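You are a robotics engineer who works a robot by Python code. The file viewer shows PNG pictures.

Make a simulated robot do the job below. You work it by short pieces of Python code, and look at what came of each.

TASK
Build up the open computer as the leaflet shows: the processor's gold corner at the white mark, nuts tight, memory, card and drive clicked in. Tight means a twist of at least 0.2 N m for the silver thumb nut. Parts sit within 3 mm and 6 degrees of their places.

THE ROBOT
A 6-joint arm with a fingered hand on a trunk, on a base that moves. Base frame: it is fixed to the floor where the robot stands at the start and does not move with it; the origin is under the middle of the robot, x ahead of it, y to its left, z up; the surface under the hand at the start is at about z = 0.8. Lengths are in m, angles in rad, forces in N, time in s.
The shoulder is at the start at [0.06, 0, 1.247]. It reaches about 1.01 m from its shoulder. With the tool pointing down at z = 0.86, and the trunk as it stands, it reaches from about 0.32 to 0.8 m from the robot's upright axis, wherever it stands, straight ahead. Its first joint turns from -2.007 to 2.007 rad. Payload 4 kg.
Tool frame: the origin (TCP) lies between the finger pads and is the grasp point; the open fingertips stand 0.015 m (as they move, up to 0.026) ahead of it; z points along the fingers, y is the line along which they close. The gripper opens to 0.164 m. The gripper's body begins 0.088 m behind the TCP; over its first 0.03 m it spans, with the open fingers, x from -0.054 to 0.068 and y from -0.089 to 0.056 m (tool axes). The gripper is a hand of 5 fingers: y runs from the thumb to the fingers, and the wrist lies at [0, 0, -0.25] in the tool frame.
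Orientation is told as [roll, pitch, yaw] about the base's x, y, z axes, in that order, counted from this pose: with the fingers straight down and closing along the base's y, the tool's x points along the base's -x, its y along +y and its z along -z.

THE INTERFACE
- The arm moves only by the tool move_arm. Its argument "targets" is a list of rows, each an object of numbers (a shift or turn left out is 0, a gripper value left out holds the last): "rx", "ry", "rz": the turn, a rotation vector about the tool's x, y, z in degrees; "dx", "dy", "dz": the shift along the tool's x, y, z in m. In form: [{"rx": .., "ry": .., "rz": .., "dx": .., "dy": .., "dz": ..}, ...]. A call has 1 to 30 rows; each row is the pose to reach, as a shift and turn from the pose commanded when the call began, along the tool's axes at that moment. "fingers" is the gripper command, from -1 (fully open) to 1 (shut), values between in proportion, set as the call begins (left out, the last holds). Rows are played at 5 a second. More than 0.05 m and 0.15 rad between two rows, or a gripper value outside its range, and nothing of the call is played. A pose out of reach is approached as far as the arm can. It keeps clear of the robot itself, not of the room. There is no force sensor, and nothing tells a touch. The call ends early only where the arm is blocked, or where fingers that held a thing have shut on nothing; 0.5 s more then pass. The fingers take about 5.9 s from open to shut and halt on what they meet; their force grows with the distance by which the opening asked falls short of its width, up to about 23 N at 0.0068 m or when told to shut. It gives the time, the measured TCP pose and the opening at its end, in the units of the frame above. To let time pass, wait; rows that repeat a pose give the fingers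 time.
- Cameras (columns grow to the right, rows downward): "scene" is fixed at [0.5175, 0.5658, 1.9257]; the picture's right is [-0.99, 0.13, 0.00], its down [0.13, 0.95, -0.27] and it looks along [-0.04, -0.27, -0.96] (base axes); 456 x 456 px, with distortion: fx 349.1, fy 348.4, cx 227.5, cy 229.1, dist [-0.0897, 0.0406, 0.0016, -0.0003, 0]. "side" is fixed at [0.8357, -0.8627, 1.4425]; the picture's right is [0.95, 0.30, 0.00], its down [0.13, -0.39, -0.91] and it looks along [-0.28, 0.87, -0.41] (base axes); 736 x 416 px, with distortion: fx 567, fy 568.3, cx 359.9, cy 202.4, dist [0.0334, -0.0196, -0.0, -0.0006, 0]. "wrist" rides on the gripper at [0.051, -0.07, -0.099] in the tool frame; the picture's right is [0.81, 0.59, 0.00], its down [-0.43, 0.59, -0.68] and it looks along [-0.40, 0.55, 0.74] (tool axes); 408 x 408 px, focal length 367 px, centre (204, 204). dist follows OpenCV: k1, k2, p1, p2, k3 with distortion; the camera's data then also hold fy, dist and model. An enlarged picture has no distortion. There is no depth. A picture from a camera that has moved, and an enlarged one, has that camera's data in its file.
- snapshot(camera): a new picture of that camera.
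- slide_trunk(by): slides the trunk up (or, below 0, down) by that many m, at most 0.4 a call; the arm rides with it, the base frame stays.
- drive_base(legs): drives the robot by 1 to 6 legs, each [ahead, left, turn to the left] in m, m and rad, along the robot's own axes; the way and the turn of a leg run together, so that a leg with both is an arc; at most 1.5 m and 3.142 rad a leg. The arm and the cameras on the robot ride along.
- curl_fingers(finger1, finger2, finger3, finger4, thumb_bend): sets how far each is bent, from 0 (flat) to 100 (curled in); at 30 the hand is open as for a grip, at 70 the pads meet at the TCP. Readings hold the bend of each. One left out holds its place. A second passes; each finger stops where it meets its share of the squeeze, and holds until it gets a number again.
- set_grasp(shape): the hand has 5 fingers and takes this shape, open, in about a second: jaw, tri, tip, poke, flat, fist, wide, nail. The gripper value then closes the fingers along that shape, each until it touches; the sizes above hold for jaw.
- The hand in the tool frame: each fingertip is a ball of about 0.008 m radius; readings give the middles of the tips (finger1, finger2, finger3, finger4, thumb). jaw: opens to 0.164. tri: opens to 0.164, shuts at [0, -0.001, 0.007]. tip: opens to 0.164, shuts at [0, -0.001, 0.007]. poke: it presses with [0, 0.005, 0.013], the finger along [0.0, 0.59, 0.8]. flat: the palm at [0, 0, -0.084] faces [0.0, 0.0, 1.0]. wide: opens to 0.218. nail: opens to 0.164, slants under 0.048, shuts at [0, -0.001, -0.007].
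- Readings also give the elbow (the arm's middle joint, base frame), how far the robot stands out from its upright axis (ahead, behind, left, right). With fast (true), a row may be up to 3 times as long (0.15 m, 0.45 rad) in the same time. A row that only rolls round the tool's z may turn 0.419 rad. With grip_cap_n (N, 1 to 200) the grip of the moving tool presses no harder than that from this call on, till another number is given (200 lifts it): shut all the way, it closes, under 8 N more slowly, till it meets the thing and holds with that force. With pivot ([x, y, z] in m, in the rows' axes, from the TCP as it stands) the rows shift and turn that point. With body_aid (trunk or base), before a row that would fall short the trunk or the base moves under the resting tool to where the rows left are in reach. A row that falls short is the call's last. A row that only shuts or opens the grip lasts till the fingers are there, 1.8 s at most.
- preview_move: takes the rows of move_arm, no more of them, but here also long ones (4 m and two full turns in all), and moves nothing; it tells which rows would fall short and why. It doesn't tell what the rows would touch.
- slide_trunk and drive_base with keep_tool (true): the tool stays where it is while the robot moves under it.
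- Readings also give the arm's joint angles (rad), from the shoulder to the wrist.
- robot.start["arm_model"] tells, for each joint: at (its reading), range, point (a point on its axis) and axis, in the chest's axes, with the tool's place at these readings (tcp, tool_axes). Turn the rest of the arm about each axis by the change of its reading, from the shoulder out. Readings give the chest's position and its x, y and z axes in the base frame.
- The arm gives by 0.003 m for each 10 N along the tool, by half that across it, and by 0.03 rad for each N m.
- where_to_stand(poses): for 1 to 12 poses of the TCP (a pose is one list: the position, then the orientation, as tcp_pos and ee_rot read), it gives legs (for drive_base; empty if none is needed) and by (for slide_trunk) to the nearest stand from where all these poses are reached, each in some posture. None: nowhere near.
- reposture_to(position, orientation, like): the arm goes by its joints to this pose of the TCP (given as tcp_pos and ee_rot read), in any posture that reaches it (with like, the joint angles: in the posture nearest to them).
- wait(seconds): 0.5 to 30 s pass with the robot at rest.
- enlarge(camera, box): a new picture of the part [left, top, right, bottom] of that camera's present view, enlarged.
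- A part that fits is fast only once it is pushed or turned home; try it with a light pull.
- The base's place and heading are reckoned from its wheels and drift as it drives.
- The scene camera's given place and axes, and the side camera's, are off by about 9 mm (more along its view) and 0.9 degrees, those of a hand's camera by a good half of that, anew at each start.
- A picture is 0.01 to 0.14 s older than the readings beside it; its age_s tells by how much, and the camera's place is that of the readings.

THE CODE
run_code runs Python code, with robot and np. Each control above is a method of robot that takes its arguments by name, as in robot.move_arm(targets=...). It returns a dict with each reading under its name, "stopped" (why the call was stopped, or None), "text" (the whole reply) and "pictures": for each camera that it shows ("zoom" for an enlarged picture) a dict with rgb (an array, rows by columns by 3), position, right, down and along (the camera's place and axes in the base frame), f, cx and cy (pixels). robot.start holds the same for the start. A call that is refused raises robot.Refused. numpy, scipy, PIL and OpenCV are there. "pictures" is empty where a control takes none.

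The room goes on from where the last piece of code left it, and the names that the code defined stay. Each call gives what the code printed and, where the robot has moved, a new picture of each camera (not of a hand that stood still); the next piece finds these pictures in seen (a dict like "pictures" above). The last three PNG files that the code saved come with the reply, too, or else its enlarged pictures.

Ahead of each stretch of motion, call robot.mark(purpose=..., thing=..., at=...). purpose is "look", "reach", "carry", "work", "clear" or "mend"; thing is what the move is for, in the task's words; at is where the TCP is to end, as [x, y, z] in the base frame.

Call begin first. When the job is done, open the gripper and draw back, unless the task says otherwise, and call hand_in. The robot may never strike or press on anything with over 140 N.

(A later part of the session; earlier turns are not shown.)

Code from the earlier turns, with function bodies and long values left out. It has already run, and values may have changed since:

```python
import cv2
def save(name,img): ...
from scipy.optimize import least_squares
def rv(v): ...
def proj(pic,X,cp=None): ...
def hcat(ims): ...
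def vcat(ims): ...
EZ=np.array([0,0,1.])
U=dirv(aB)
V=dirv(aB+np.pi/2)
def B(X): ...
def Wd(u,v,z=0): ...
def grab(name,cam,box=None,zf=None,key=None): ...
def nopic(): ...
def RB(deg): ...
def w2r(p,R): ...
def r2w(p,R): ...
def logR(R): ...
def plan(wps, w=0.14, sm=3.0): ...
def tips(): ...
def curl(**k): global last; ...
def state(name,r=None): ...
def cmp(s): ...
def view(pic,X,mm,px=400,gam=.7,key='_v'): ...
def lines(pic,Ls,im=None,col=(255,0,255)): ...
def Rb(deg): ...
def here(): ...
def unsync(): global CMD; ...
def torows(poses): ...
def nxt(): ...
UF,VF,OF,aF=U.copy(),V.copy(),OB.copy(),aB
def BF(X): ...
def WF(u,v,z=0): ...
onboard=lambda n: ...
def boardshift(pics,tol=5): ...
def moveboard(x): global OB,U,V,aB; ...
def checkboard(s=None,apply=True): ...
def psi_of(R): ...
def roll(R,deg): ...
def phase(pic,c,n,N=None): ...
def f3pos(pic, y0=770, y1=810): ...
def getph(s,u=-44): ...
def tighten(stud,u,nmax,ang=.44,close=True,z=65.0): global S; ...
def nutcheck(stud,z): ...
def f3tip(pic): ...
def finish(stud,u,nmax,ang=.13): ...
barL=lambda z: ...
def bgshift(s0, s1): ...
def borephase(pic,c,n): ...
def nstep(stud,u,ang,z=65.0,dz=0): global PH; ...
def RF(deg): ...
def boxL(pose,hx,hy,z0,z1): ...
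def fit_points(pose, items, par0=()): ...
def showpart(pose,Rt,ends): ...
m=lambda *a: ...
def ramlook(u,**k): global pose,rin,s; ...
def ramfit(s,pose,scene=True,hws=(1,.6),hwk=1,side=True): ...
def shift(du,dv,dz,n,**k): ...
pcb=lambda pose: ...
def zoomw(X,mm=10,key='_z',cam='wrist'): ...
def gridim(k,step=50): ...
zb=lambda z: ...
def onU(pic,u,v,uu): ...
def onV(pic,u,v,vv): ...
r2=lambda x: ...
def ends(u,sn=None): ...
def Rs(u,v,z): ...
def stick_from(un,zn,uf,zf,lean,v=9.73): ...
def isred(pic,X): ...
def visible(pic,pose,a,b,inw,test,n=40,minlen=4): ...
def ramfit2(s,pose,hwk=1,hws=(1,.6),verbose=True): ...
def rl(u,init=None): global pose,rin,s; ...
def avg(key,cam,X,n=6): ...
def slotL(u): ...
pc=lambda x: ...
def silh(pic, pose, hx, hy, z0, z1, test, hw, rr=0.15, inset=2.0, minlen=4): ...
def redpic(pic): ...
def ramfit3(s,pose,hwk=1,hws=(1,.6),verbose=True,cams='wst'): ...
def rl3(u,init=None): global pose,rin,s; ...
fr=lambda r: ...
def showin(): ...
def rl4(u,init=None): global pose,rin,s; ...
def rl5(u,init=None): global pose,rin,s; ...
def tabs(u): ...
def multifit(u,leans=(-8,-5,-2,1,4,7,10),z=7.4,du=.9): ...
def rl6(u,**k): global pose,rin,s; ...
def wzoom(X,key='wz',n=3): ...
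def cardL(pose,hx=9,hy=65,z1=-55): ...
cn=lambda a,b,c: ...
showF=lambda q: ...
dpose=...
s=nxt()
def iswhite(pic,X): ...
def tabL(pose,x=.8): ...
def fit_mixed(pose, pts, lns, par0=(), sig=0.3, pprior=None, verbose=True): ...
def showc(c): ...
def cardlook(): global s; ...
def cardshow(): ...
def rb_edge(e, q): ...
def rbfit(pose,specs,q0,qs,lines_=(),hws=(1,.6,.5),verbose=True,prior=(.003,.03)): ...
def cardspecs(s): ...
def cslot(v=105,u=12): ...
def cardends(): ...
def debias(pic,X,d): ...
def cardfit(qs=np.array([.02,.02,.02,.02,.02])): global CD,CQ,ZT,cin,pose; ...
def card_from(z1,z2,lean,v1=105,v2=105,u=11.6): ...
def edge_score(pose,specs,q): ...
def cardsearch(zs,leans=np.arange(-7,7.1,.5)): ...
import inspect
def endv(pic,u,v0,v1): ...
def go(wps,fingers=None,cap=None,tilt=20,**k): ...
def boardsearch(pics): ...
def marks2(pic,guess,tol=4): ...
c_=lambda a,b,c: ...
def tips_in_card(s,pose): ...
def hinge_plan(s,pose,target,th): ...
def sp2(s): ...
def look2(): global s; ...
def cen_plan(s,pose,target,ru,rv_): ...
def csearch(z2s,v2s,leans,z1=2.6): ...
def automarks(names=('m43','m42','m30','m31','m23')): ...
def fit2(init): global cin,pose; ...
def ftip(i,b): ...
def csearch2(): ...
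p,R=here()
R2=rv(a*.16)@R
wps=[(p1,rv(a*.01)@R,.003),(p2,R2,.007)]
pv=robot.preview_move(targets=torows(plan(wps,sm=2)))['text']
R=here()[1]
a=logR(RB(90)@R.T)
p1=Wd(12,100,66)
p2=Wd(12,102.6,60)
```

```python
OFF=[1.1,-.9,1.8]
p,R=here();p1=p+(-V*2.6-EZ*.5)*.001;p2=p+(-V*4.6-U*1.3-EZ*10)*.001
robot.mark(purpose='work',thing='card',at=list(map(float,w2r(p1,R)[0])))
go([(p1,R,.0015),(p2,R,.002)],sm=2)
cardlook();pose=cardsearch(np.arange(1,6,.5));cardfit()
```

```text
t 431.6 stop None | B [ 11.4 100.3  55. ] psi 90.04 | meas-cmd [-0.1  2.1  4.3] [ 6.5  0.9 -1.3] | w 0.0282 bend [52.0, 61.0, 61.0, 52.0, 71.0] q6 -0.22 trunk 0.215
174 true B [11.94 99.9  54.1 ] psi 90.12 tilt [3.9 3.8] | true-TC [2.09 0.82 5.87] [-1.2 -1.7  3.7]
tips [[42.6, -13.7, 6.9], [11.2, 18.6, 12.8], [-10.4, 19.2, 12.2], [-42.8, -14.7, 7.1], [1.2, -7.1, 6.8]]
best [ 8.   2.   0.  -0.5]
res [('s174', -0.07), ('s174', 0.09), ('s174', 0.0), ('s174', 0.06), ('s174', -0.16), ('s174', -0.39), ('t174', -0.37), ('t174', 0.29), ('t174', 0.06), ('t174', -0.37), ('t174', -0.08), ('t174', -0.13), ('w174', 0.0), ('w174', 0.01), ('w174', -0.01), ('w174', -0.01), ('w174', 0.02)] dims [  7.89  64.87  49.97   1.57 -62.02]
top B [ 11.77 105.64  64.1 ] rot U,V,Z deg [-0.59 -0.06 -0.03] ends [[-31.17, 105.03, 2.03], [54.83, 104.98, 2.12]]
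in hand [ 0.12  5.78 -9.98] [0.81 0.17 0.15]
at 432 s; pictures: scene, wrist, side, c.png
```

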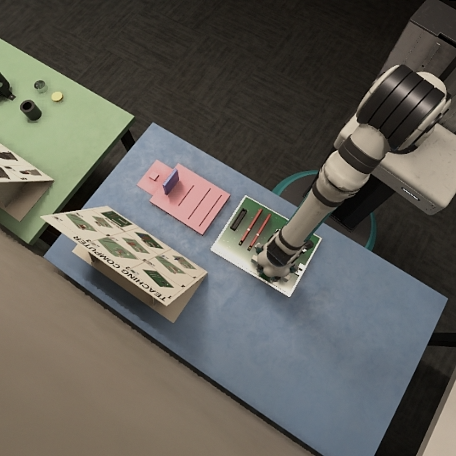

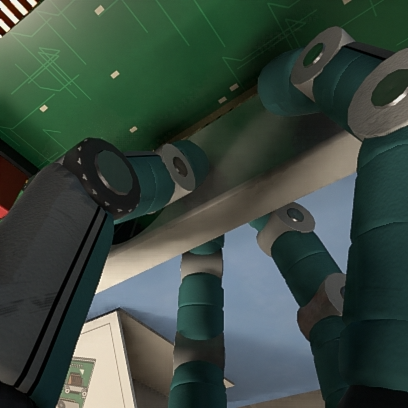

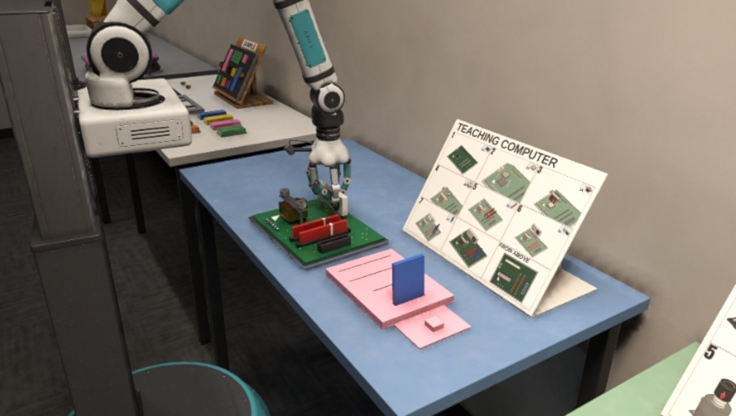

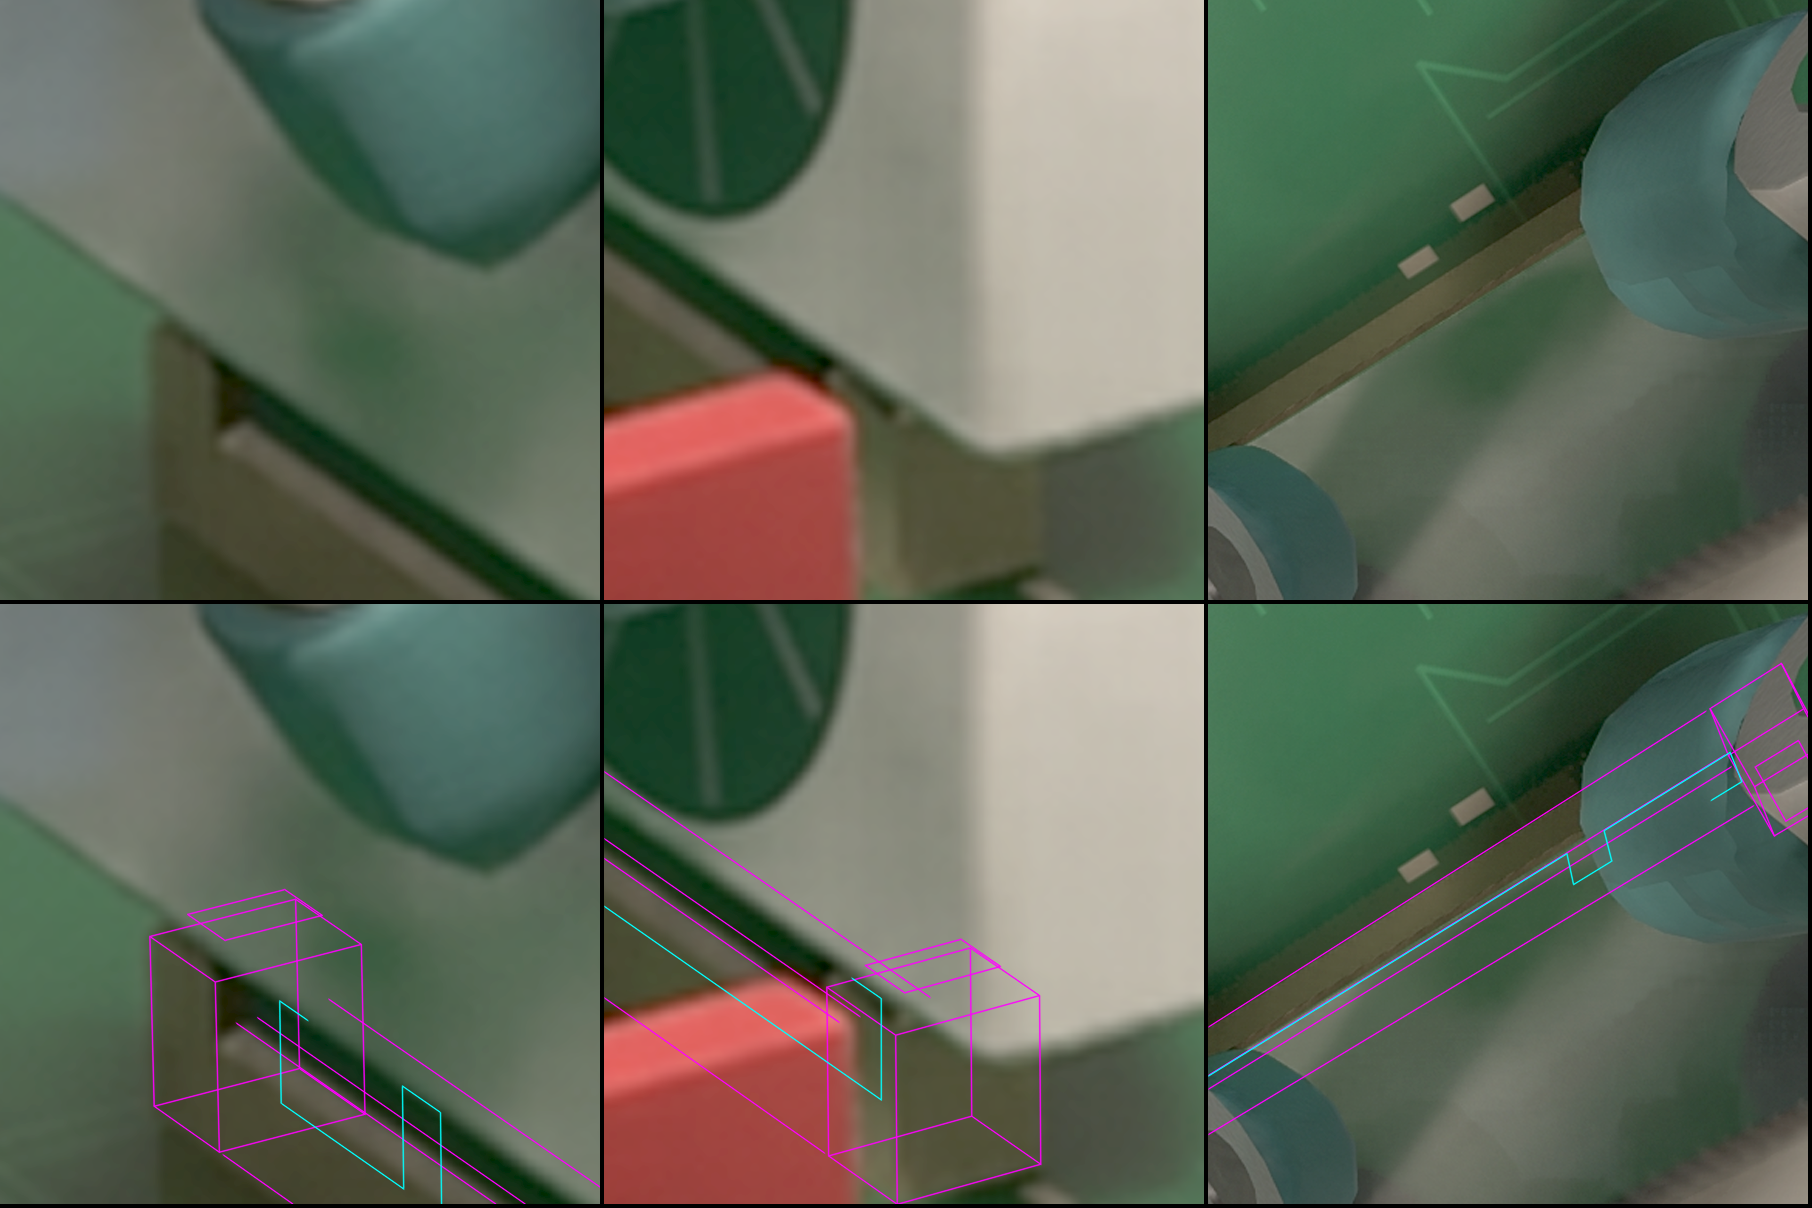

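```python
pa,Ra=here();unsync()
p1=Wd(11.9,100.0,56.4)
robot.mark(purpose='work',thing='card',at=list(map(float,w2r(p1,Ra)[0])))
go([(p1,Ra,.002)],sm=2)
cardlook();pose=cardsearch(np.arange(1,6,.5));cardfit()
```

```text
t 432.8 stop None | B [ 11.6 102.1  55.5] psi 90.50 | meas-cmd [-0.3  2.1 -0.9] [-2.7 -1.1  6.7] | w 0.0284 bend [52.0, 60.0, 61.0, 52.0, 71.0] q6 -0.232 trunk 0.215
175 true B [ 12.01 100.51  54.96] psi 90.59 tilt [5.  1.4] | true-TC [ 1.21 -0.39  0.36] [-2.4 -1.1  8.3]
tips [[42.6, -13.7, 6.9], [11.8, 19.7, 12.9], [-10.4, 19.2, 12.2], [-42.8, -14.7, 7.1], [-0.8, -8.1, 7.0]]
best [ 8.04  2.    0.   -0.5 ]
res [('s175', -0.07), ('s175', 0.07), ('s175', -0.02), ('s175', 0.01), ('s175', -0.13), ('s175', -0.39), ('t175', -0.4), ('t175', 0.27), ('t175', 0.11), ('t175', -0.29), ('t175', -0.11), ('t175', -0.05), ('w175', -0.0), ('w175', 0.01), ('w175', 0.0), ('w175', -0.05), ('w175', -0.11)] dims [  7.86  64.86  49.97   1.57 -62.02]
top B [ 11.74 106.14  64.07] rot U,V,Z deg [-1.09 -0.04  0.02] ends [[-31.22, 104.95, 2.03], [54.78, 104.98, 2.09]]
in hand [ 0.17  5.65 -9.1 ] [1.16 0.25 0.57]
at 433 s; pictures: scene, wrist, side, c.png
```

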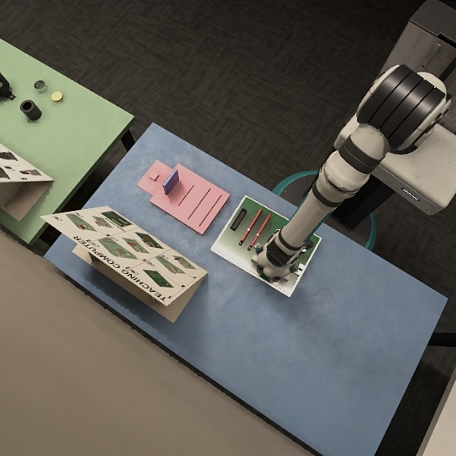

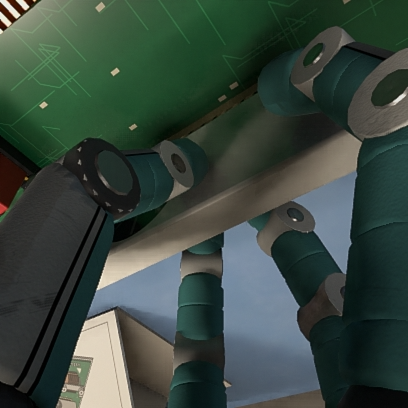

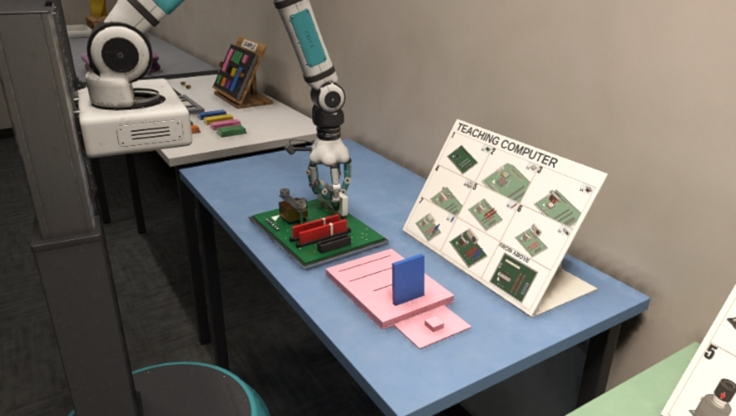

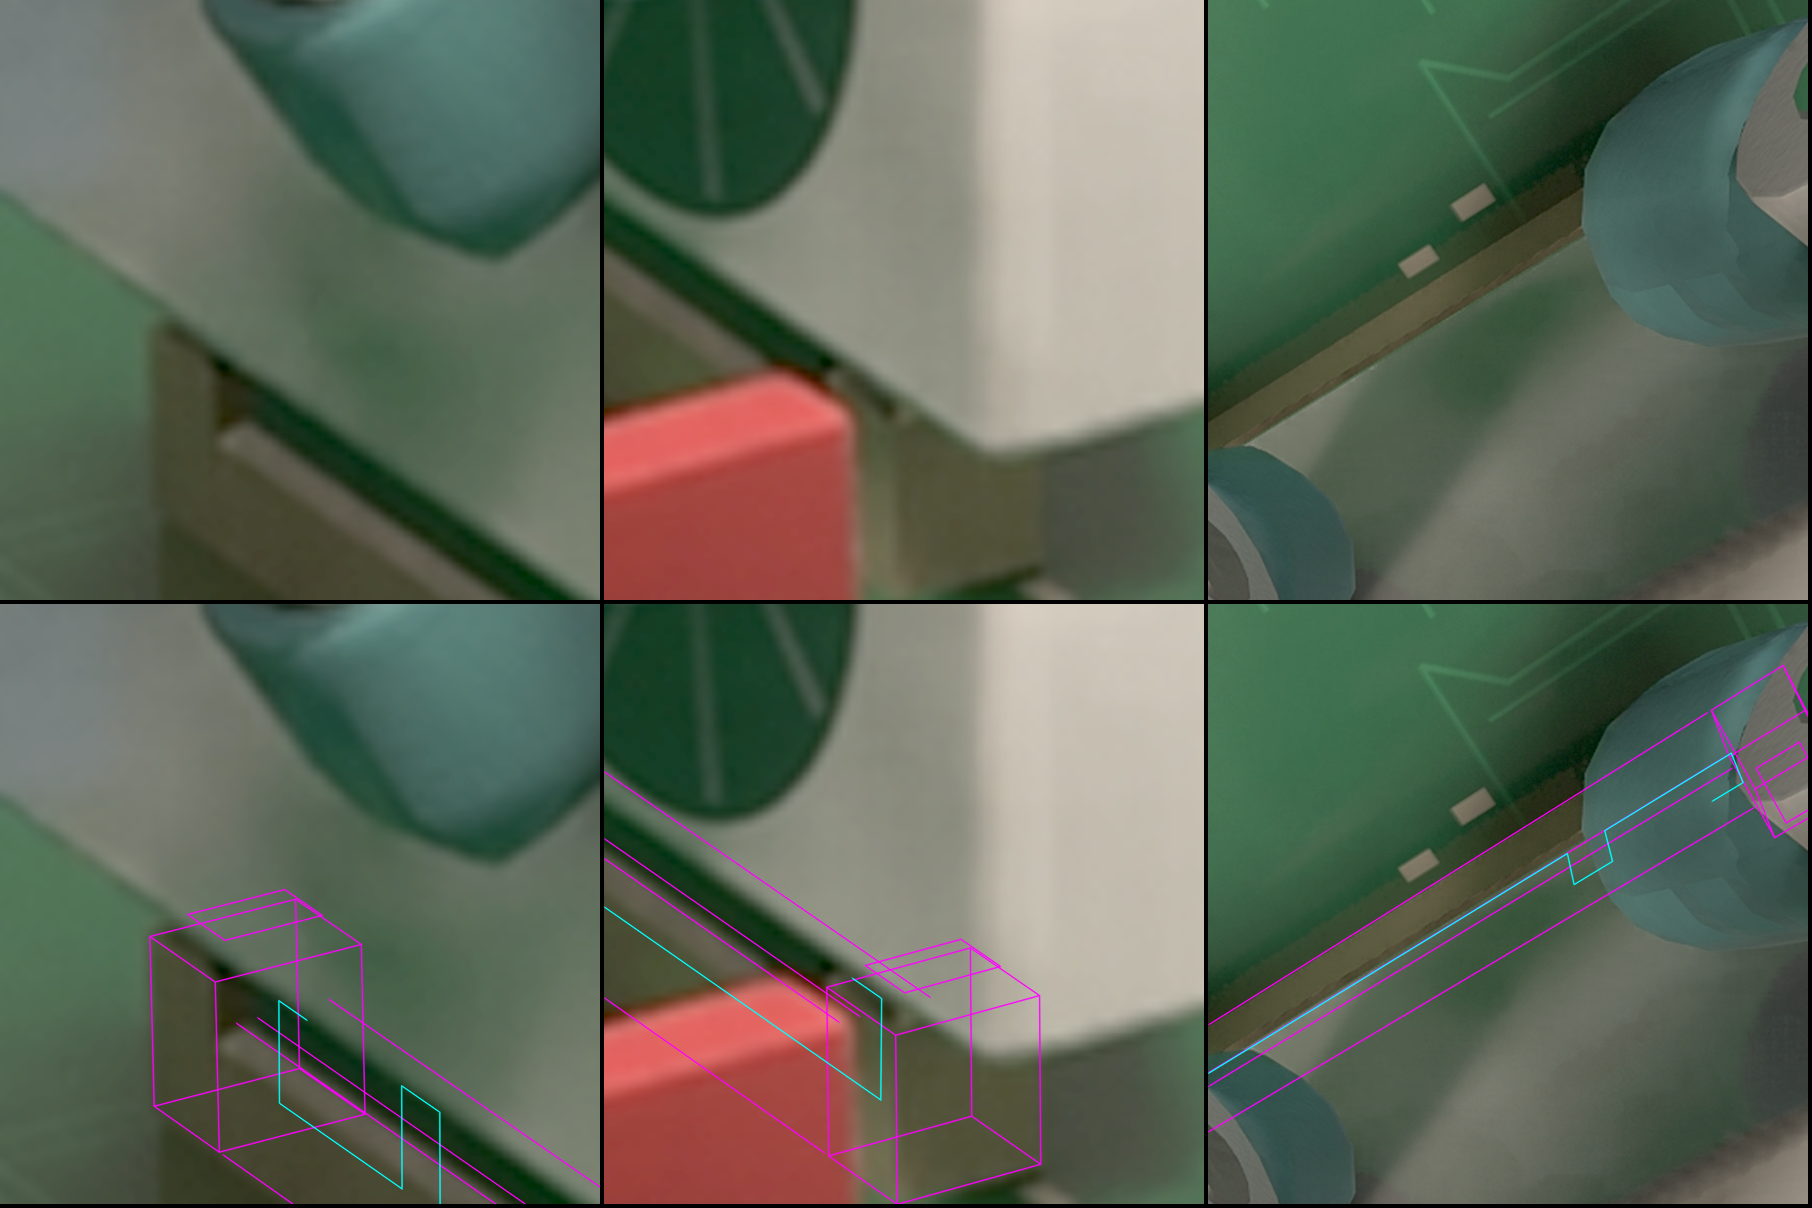

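```python
p,R=here();p1=p-EZ*.002
robot.mark(purpose='clear',thing='card',at=list(map(float,w2r(p1,R)[0])))
go([(p1,R,.002)],sm=1)
curl(finger1=46,finger4=46,finger2=55,finger3=55,thumb_bend=62)
cardlook();pose=cardsearch(np.arange(1,6,.5));cardfit()
```

```text
t 433.2 stop None | B [ 11.6 102.2  55.4] psi 90.50 | meas-cmd [-0.4  1.7  2.4] [-0.3 -0.  -1.6] | w 0.0284 bend [52.0, 60.0, 61.0, 52.0, 70.0] q6 -0.23 trunk 0.215
t 434.5 stop None | B [12.4 99.6 53.7] psi 90.50 | meas-cmd [ 0.4 -0.9  0.7] [-2.3 -0.1 -1.7] | w 0.0394 bend [46.0, 53.0, 53.0, 46.0, 62.0] q6 -0.23 trunk 0.215
tips [[53.6, -16.8, 6.8], [23.5, 32.7, 11.0], [-23.1, 32.0, 11.2], [-53.8, -17.1, 6.9], [0.1, -24.4, 6.8]]
176 true B [12.67 99.86 54.31] psi 90.65 tilt [ 3.7 -1.5] | true-TC [ 1.87 -1.04  1.71] [-5.4  0.1  9.3]
tips [[53.6, -16.8, 6.8], [23.5, 32.7, 11.0], [-23.1, 32.0, 11.2], [-53.8, -17.1, 6.9], [0.1, -24.4, 6.8]]
best [9.17 2.   0.   0.5 ]
res [('s176', 0.2), ('s176', 0.13), ('s176', 0.43), ('s176', 0.01), ('s176', -0.2), ('s176', -0.35), ('t176', -0.1), ('t176', -0.53), ('t176', 0.1), ('t176', -0.12), ('t176', -0.05), ('t176', -0.16), ('w176', 0.03), ('w176', 0.01), ('w176', 0.01), ('w176', -0.07), ('w176', 0.03)] dims [  7.86  64.85  49.97   1.57 -62.02]
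top B [ 11.83 104.9   64.2 ] rot U,V,Z deg [0.14 0.12 0.15] ends [[-31.3, 104.94, 2.28], [54.7, 105.17, 2.09]]
in hand [ 0.74  5.04 -9.9 ] [-0.23  0.34  0.5 ]
at 434 s; pictures: scene, wrist, side, c.png
```

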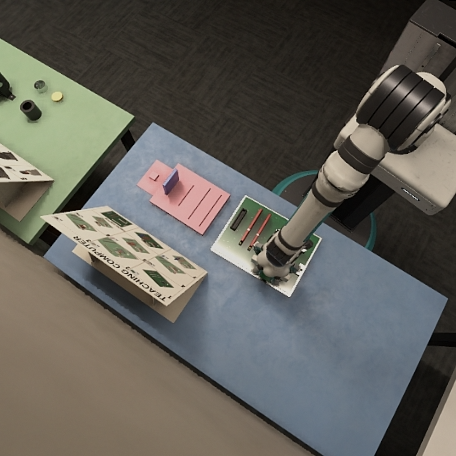

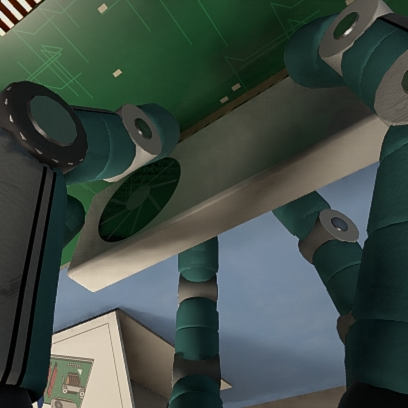

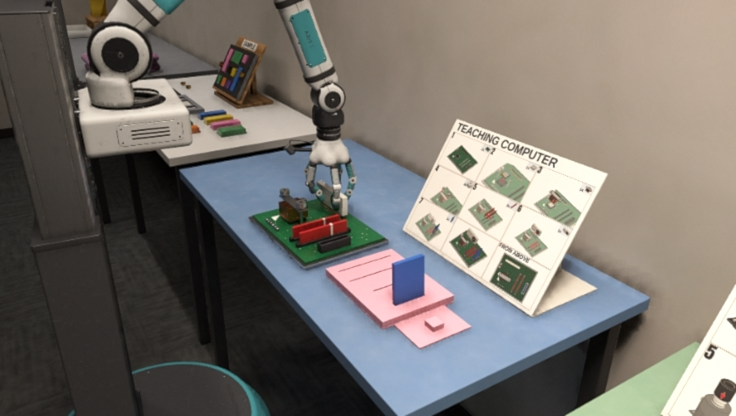

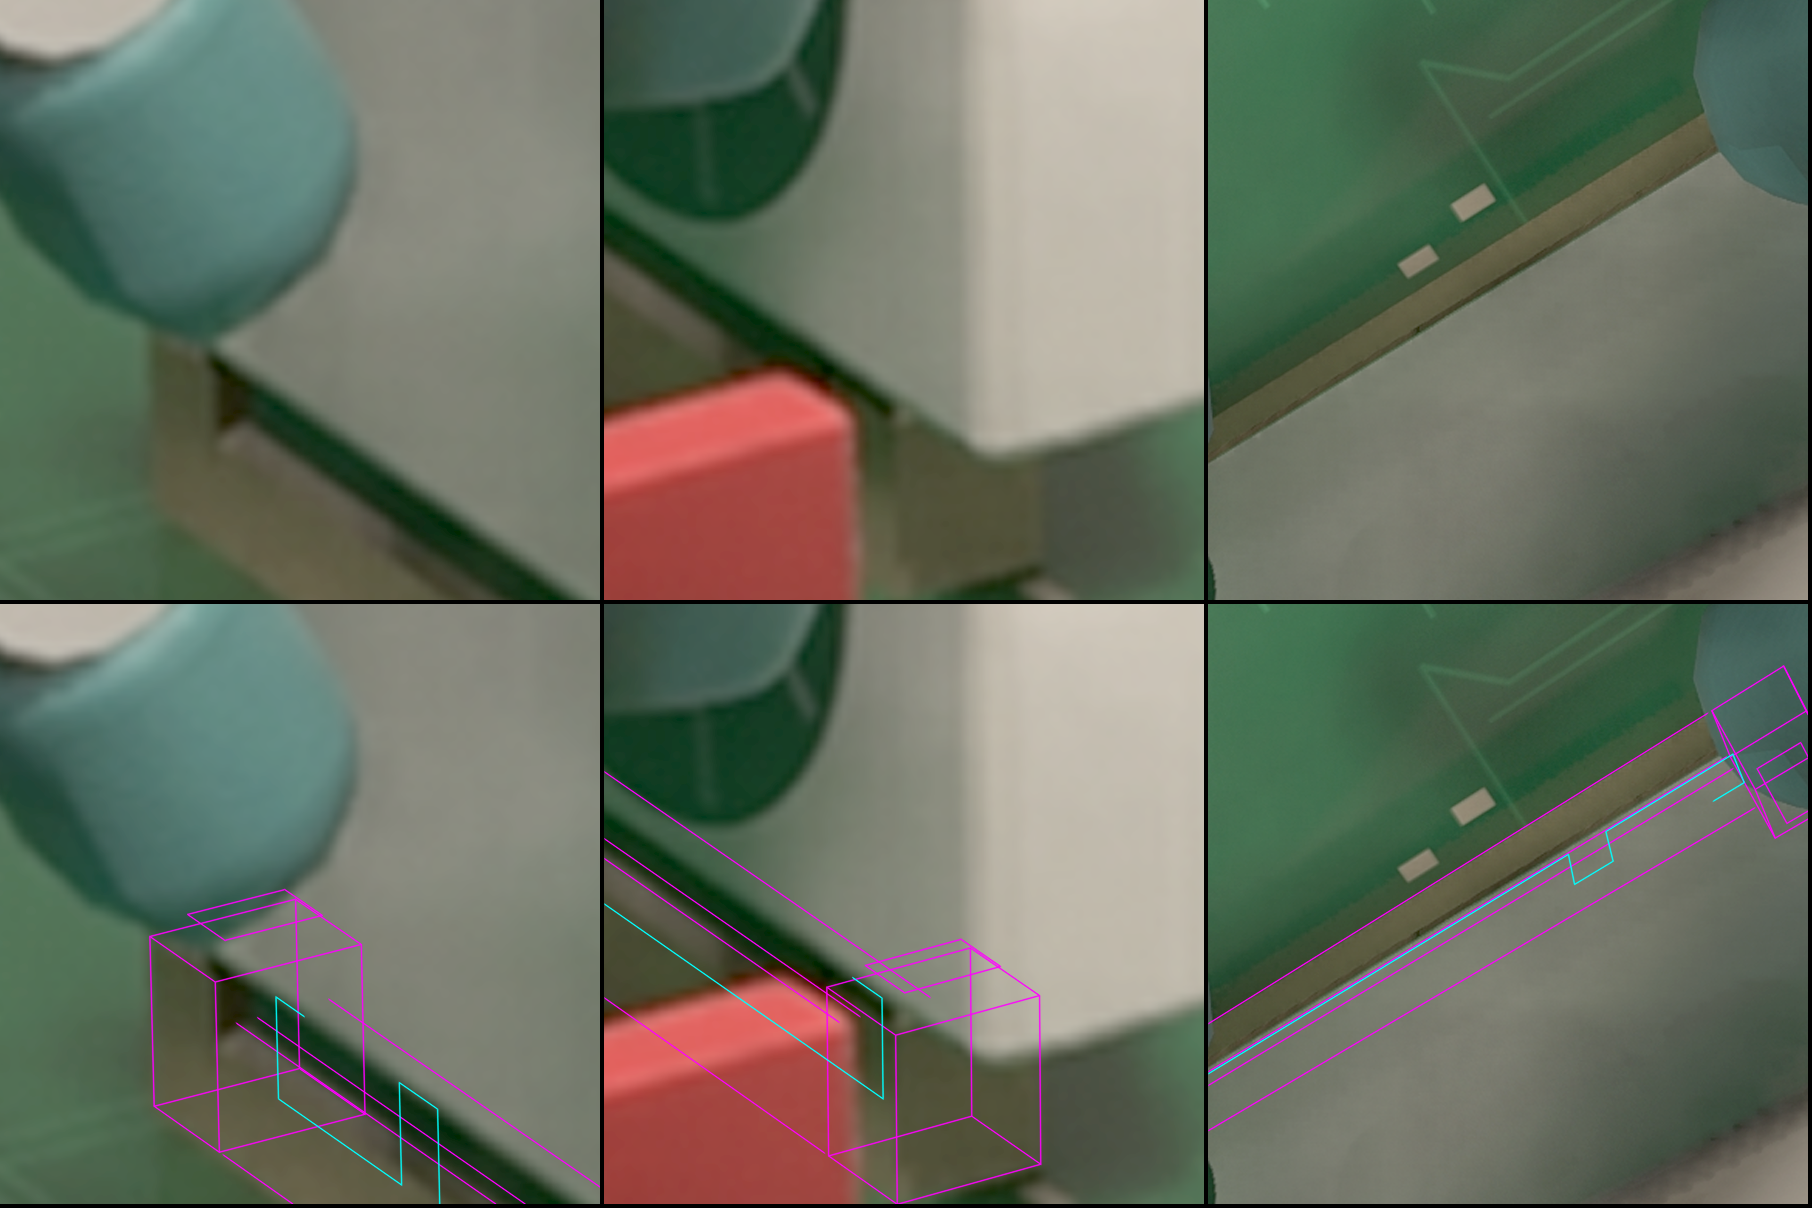

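```python
cardpose=pose
checkboard(s,apply=False)
avg('sD','side',Wd(172,10,15),4);avg('tD','scene',Wd(172,10,15),4)
Xd=WF(431,30,45);avg('sE','side',Xd,3);avg('tE','scene',Xd,3)
view('sD',Wd(180,5,10),52,1100,gam=.5,key='_s');view('tD',Wd(180,5,10),48,1100,gam=.5,key='_t')
save('a.png',gridim('_s')[200:900]);save('b.png',gridim('_t'))
save('c.png',hcat([lines(view(k,Xd,62,800,key='_a'),boxL(dpose,4.6,35,0,-87)) for k in('sE','tE')]))
```

```text
['tb', 'sb'] 35 shift U,V mm, turn mrad [ 0.01 -0.03  0.19] inl 0.96
board since start [-2.38 -8.78] 1.85
at 434 s; pictures: a.png, b.png, c.png
```

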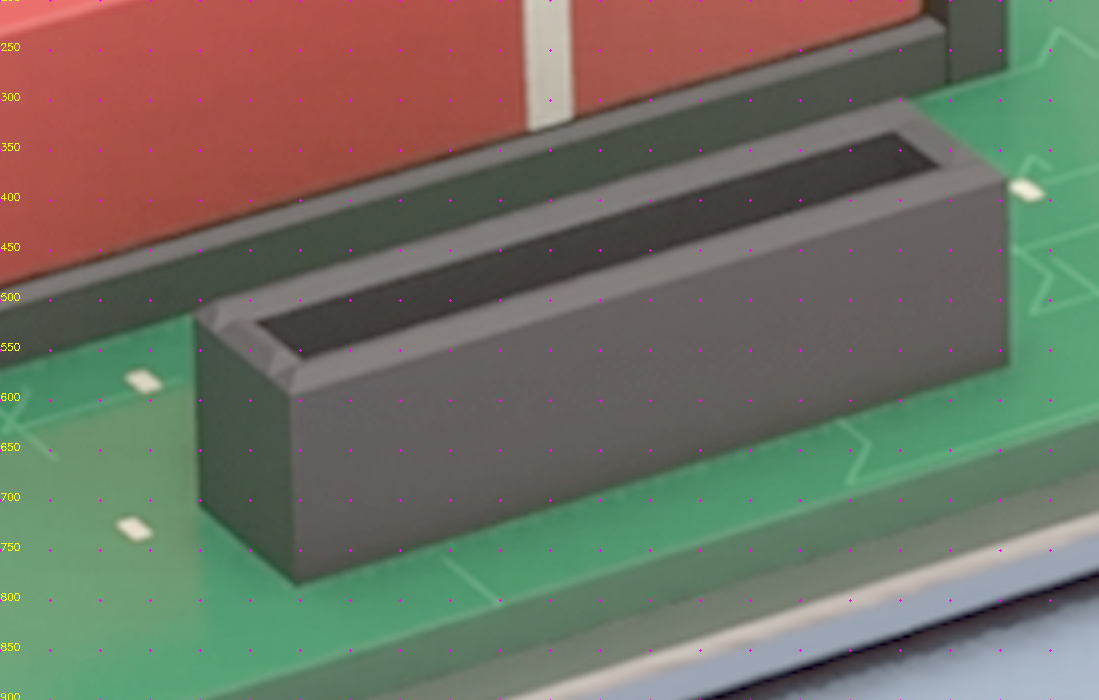

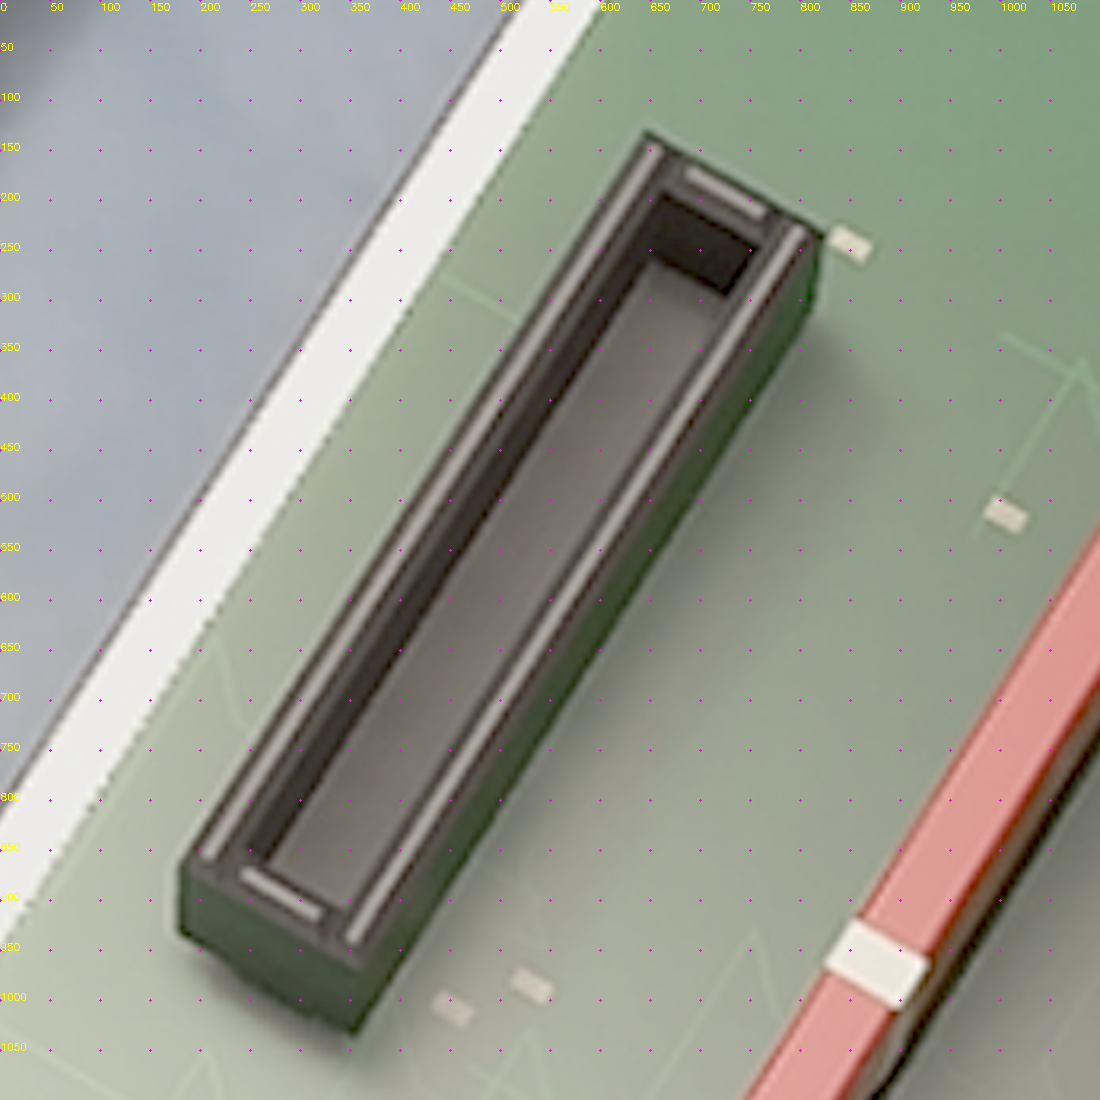

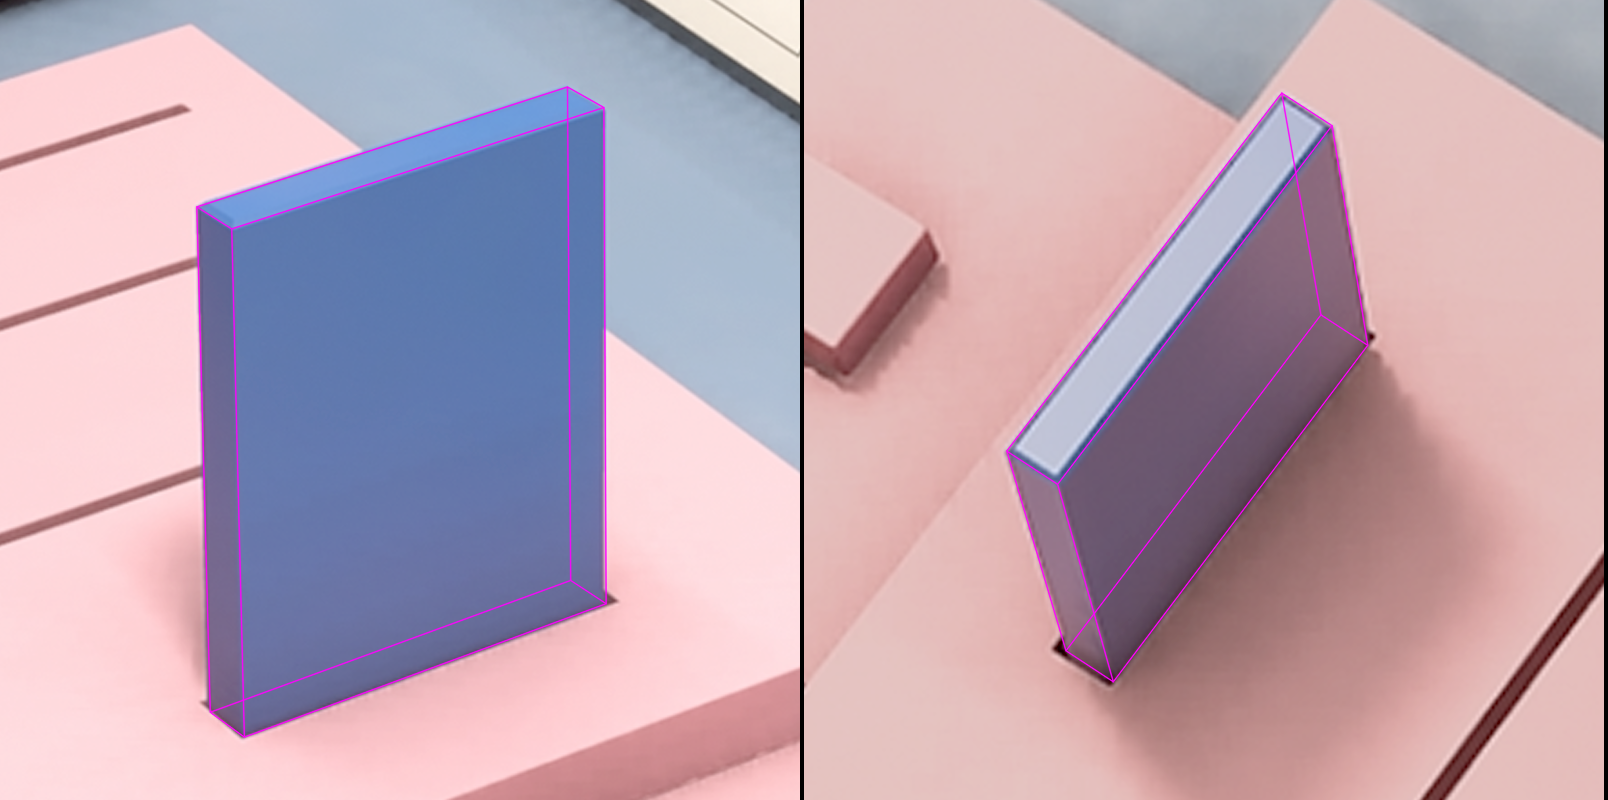

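```python
debias('_s',Wd(178,5,10),EZ*.0005-V*.0001);debias('_t',Wd(178,5,10),(-.2*U+.2*V)*.001)
O=[('_s',-1,-1,1,0,193,515),('_s',1,-1,1,0,290,597),('_s',1,1,1,0,1007,379),('_s',-1,-1,0,0,200,707),('_s',1,-1,0,0,298,784),('_s',1,1,0,0,1010,564),('_s',-1,1,1,1,897,331),
('_t',1,-1,1,0,645,129),('_t',-1,-1,1,0,826,234),('_t',1,1,1,0,178,866),('_t',-1,1,1,0,361,970),('_t',1,1,0,0,179,932),('_t',-1,1,0,0,357,1037),('_t',-1,-1,0,0,818,305),('_t',1,-1,1,1,661,192),('_t',-1,-1,1,1,760,249)]
def res(x): return np.concatenate([proj(k,Wd(x[0]+a*(x[2]-i*x[5]),x[1]+b*(x[3]-i*x[5]),x[6]+c*x[4]))-(u,v) for k,a,b,c,i,u,v in O])
z=least_squares(res,[178,5,9,39,20,4,0]);SK=z.x;print(np.round(SK,2),np.round(z.fun,1))
def sockL(): return boxL((Wd(SK[0],SK[1],0),Rb(0)),SK[2],SK[3],SK[4],0)+boxL((Wd(SK[0],SK[1],0),Rb(0)),SK[2]-SK[5],SK[3]-SK[5],SK[4],SK[4])[:1]
r=robot.enlarge(camera='side',box=[488,208,610,277]);r2_=robot.enlarge(camera='side',box=[460,245,582,314])
save('a.png',vcat([cv2.resize(r['pictures']['zoom']['rgb'],None,fx=2,fy=2),cv2.resize(r2_['pictures']['zoom']['rgb'],None,fx=2,fy=2)]))
print(np.round(B(dpose[0]),2),np.round(np.degrees(np.stack([U,V,EZ])@logR(dpose[1]@Rb(0).T)),2));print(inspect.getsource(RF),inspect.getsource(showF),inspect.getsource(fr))
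```

```text
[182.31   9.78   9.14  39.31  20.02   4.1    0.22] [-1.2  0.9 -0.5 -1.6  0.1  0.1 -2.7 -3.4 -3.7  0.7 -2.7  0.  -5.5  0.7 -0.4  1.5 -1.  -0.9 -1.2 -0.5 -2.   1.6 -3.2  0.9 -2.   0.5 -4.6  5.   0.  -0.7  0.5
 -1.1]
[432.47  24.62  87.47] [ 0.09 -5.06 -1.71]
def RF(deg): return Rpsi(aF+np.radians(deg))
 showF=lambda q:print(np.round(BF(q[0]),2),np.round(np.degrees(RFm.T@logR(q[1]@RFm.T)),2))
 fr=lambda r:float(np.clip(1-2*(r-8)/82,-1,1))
at 434 s; pictures: a.png
```

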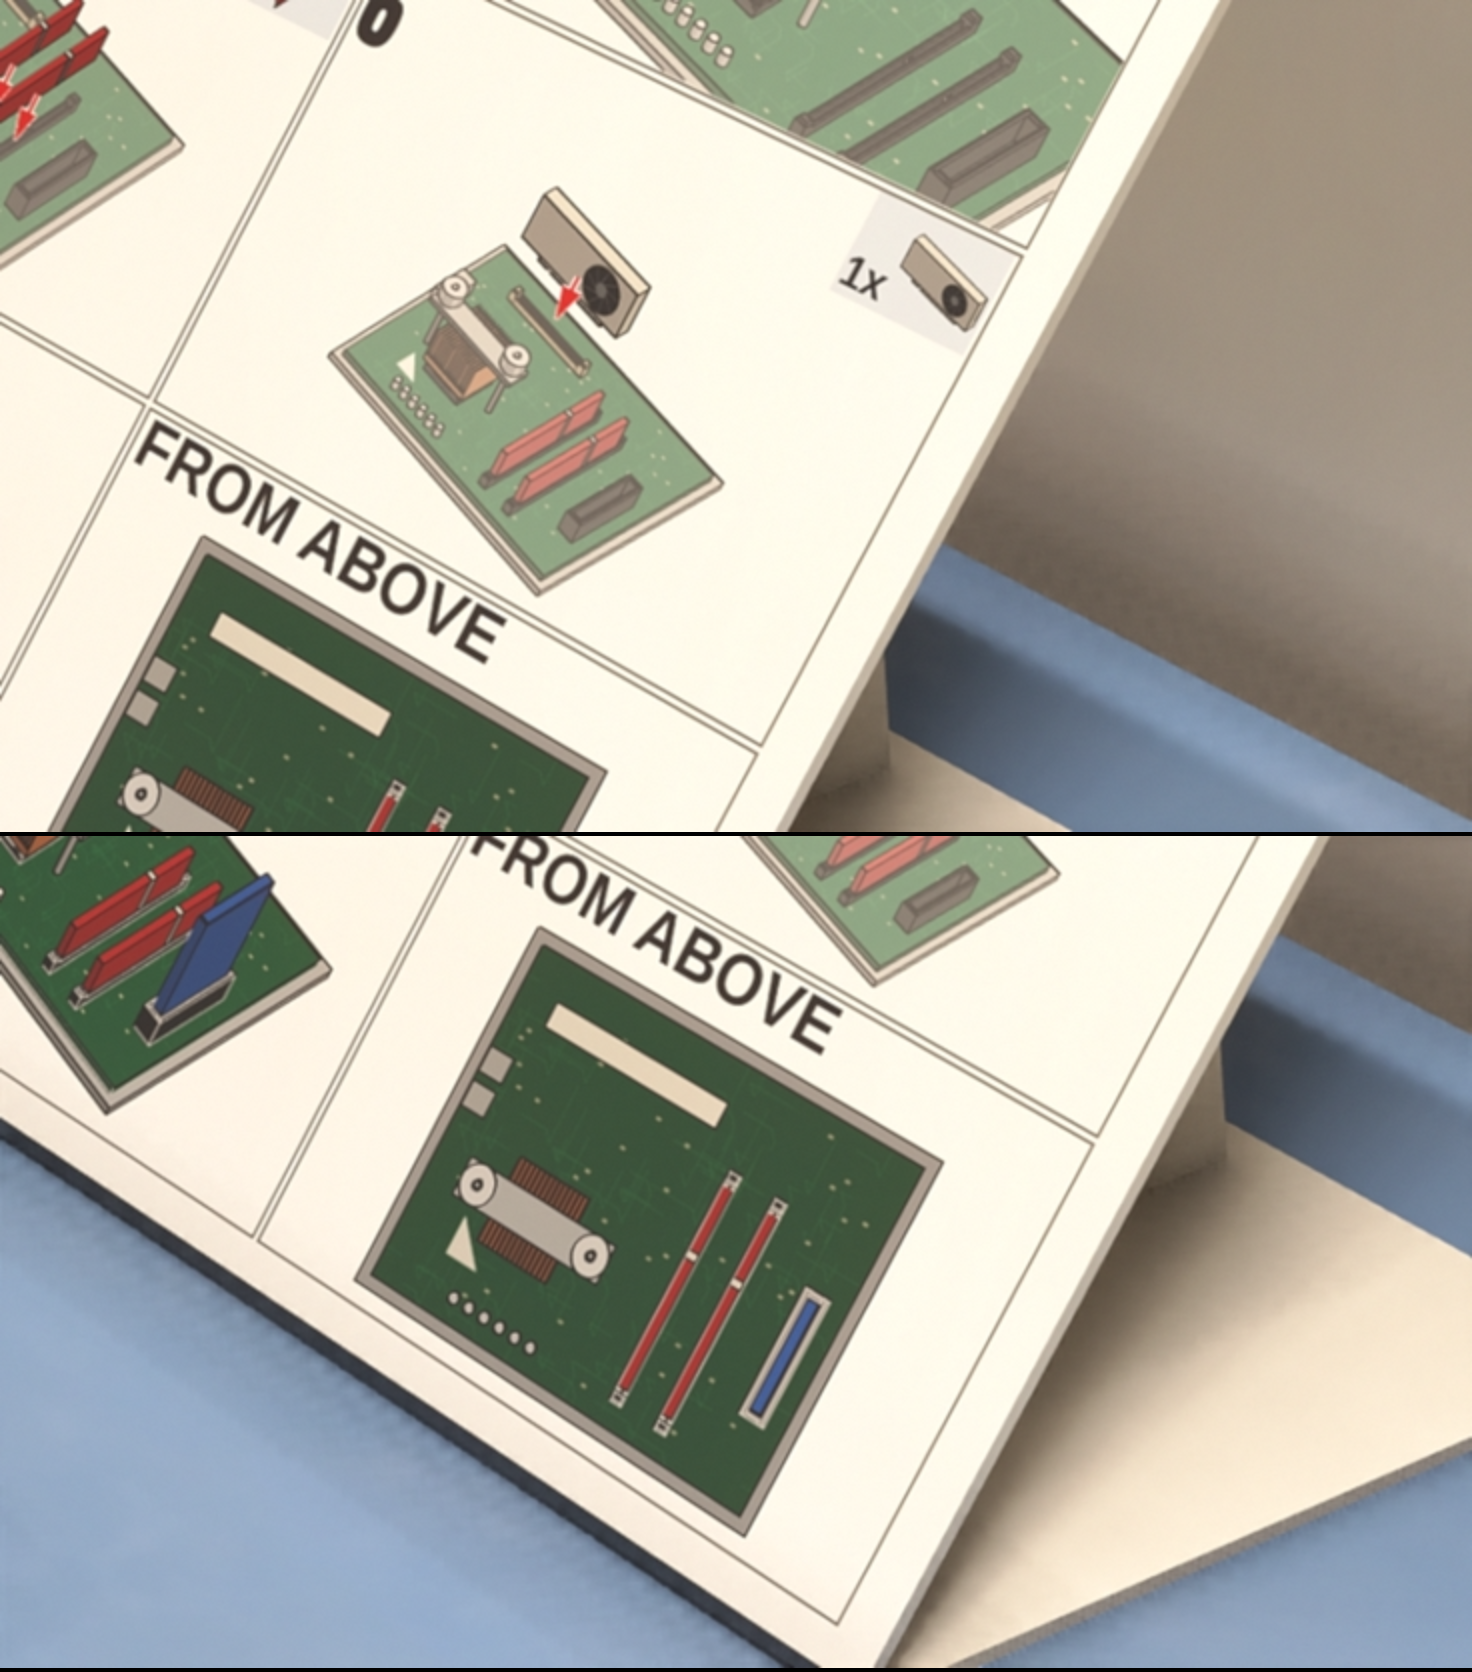

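```python
OFF=[1.3,-2.6,1.6];pa,Ra=here();unsync();p0=here()[0];dd=p0-pa
Rg=rv(VF*np.radians(-5.06))@RF(180);pg=dpose[0]-Rg[:,1]*.004+Rg[:,2]*.006;ph=pg-Rg[:,2]*.028
print(B(pg),B(ph),Rg[:,2]@U,dpose[1][:,2]@U)
wps=[(p0+EZ*.042,Ra,.012),(Wd(70,88,128),RB(104),.022),(Wd(390,30,128),rv(VF*np.radians(-4))@RF(176),.03),(ph,Rg,.012)]
ps=plan(wps,sm=3);print(len(ps),[np.round(B(r2w(*q)[0])).tolist() for q in ps])
pv=robot.preview_move(targets=torows(ps))['text'];assert 'every row is in reach' in pv,pv;nopic()
```

```text
[436.9782  24.477   81.8506] [434.5099  24.5568 109.7415] 0.08815276276183112 -0.08824760503074393
24 [[12.0, 98.0, 56.0], [12.0, 98.0, 64.0], [12.0, 98.0, 76.0], [12.0, 98.0, 87.0], [19.0, 97.0, 99.0], [36.0, 94.0, 109.0], [55.0, 91.0, 120.0], [77.0, 87.0, 127.0], [105.0, 82.0, 128.0], [134.0, 76.0, 128.0], [164.0, 71.0, 128.0], [193.0, 66.0, 128.0], [222.0, 60.0, 128.0], [252.0, 55.0, 128.0], [281.0, 50.0, 128.0], [310.0, 44.0, 128.0], [339.0, 39.0, 128.0], [368.0, 34.0, 128.0], [391.0, 30.0, 126.0], [404.0, 28.0, 122.0], [415.0, 27.0, 118.0], [426.0, 26.0, 113.0], [433.0, 25.0, 110.0], [435.0, 25.0, 110.0]]
at 434 s; pictures: scene, wrist, side, n.png
```

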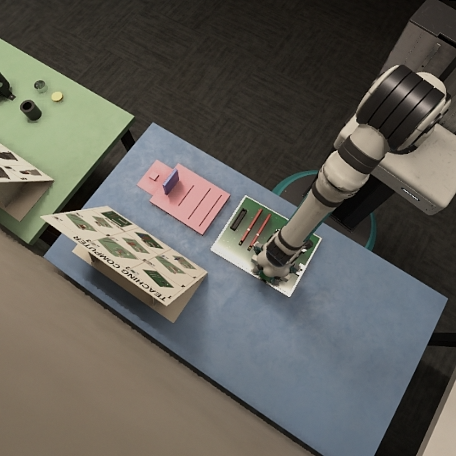

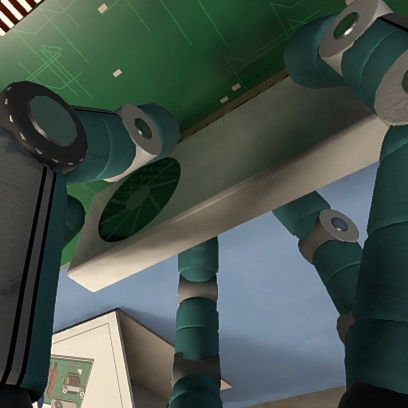

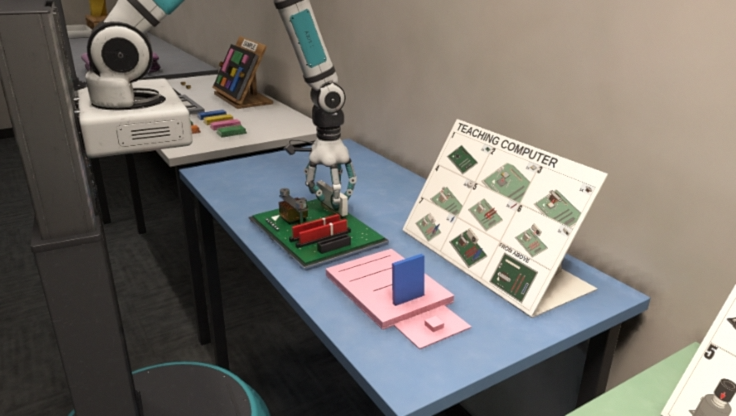

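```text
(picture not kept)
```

```python
robot.mark(purpose='reach',thing='drive',at=list(map(float,w2r(pg,Rg)[0])))
go(wps,sm=3);tips()
s=nxt();state(s);grab(s,'wrist');cmp(s)
avg('s'+s,'side',WF(431,30,60),2);avg('t'+s,'scene',WF(431,30,60),2)
save('a.png',lines('w'+s,boxL(dpose,4.6,35,0,-87),im=gridim('w'+s)))
save('b.png',lines(view('s'+s,WF(431,30,70),70,800,key='_a'),boxL(dpose,4.6,35,0,-87)))
```

```text
t 440.4 stop None | B [433.7  28.6 107.8] psi 178.52 | meas-cmd [-0.9  4.  -1.9] [-2.9  1.3  6.3] | w 0.0394 bend [46.0, 55.0, 55.0, 46.0, 62.0] q6 -2.435 trunk 0.215
tips [[53.6, -16.8, 6.8], [23.3, 32.4, 7.0], [-22.7, 31.9, 7.1], [-53.8, -17.1, 6.9], [0.1, -24.4, 6.8]]
177 true B [433.67  28.55 107.81] psi 178.52 tilt [86.8 -5.2] | true-TC [ 0.41  1.38 -0.33] [-2.9  1.3  6.3]
at 440 s; pictures: scene, wrist, side, a.png, b.png
```

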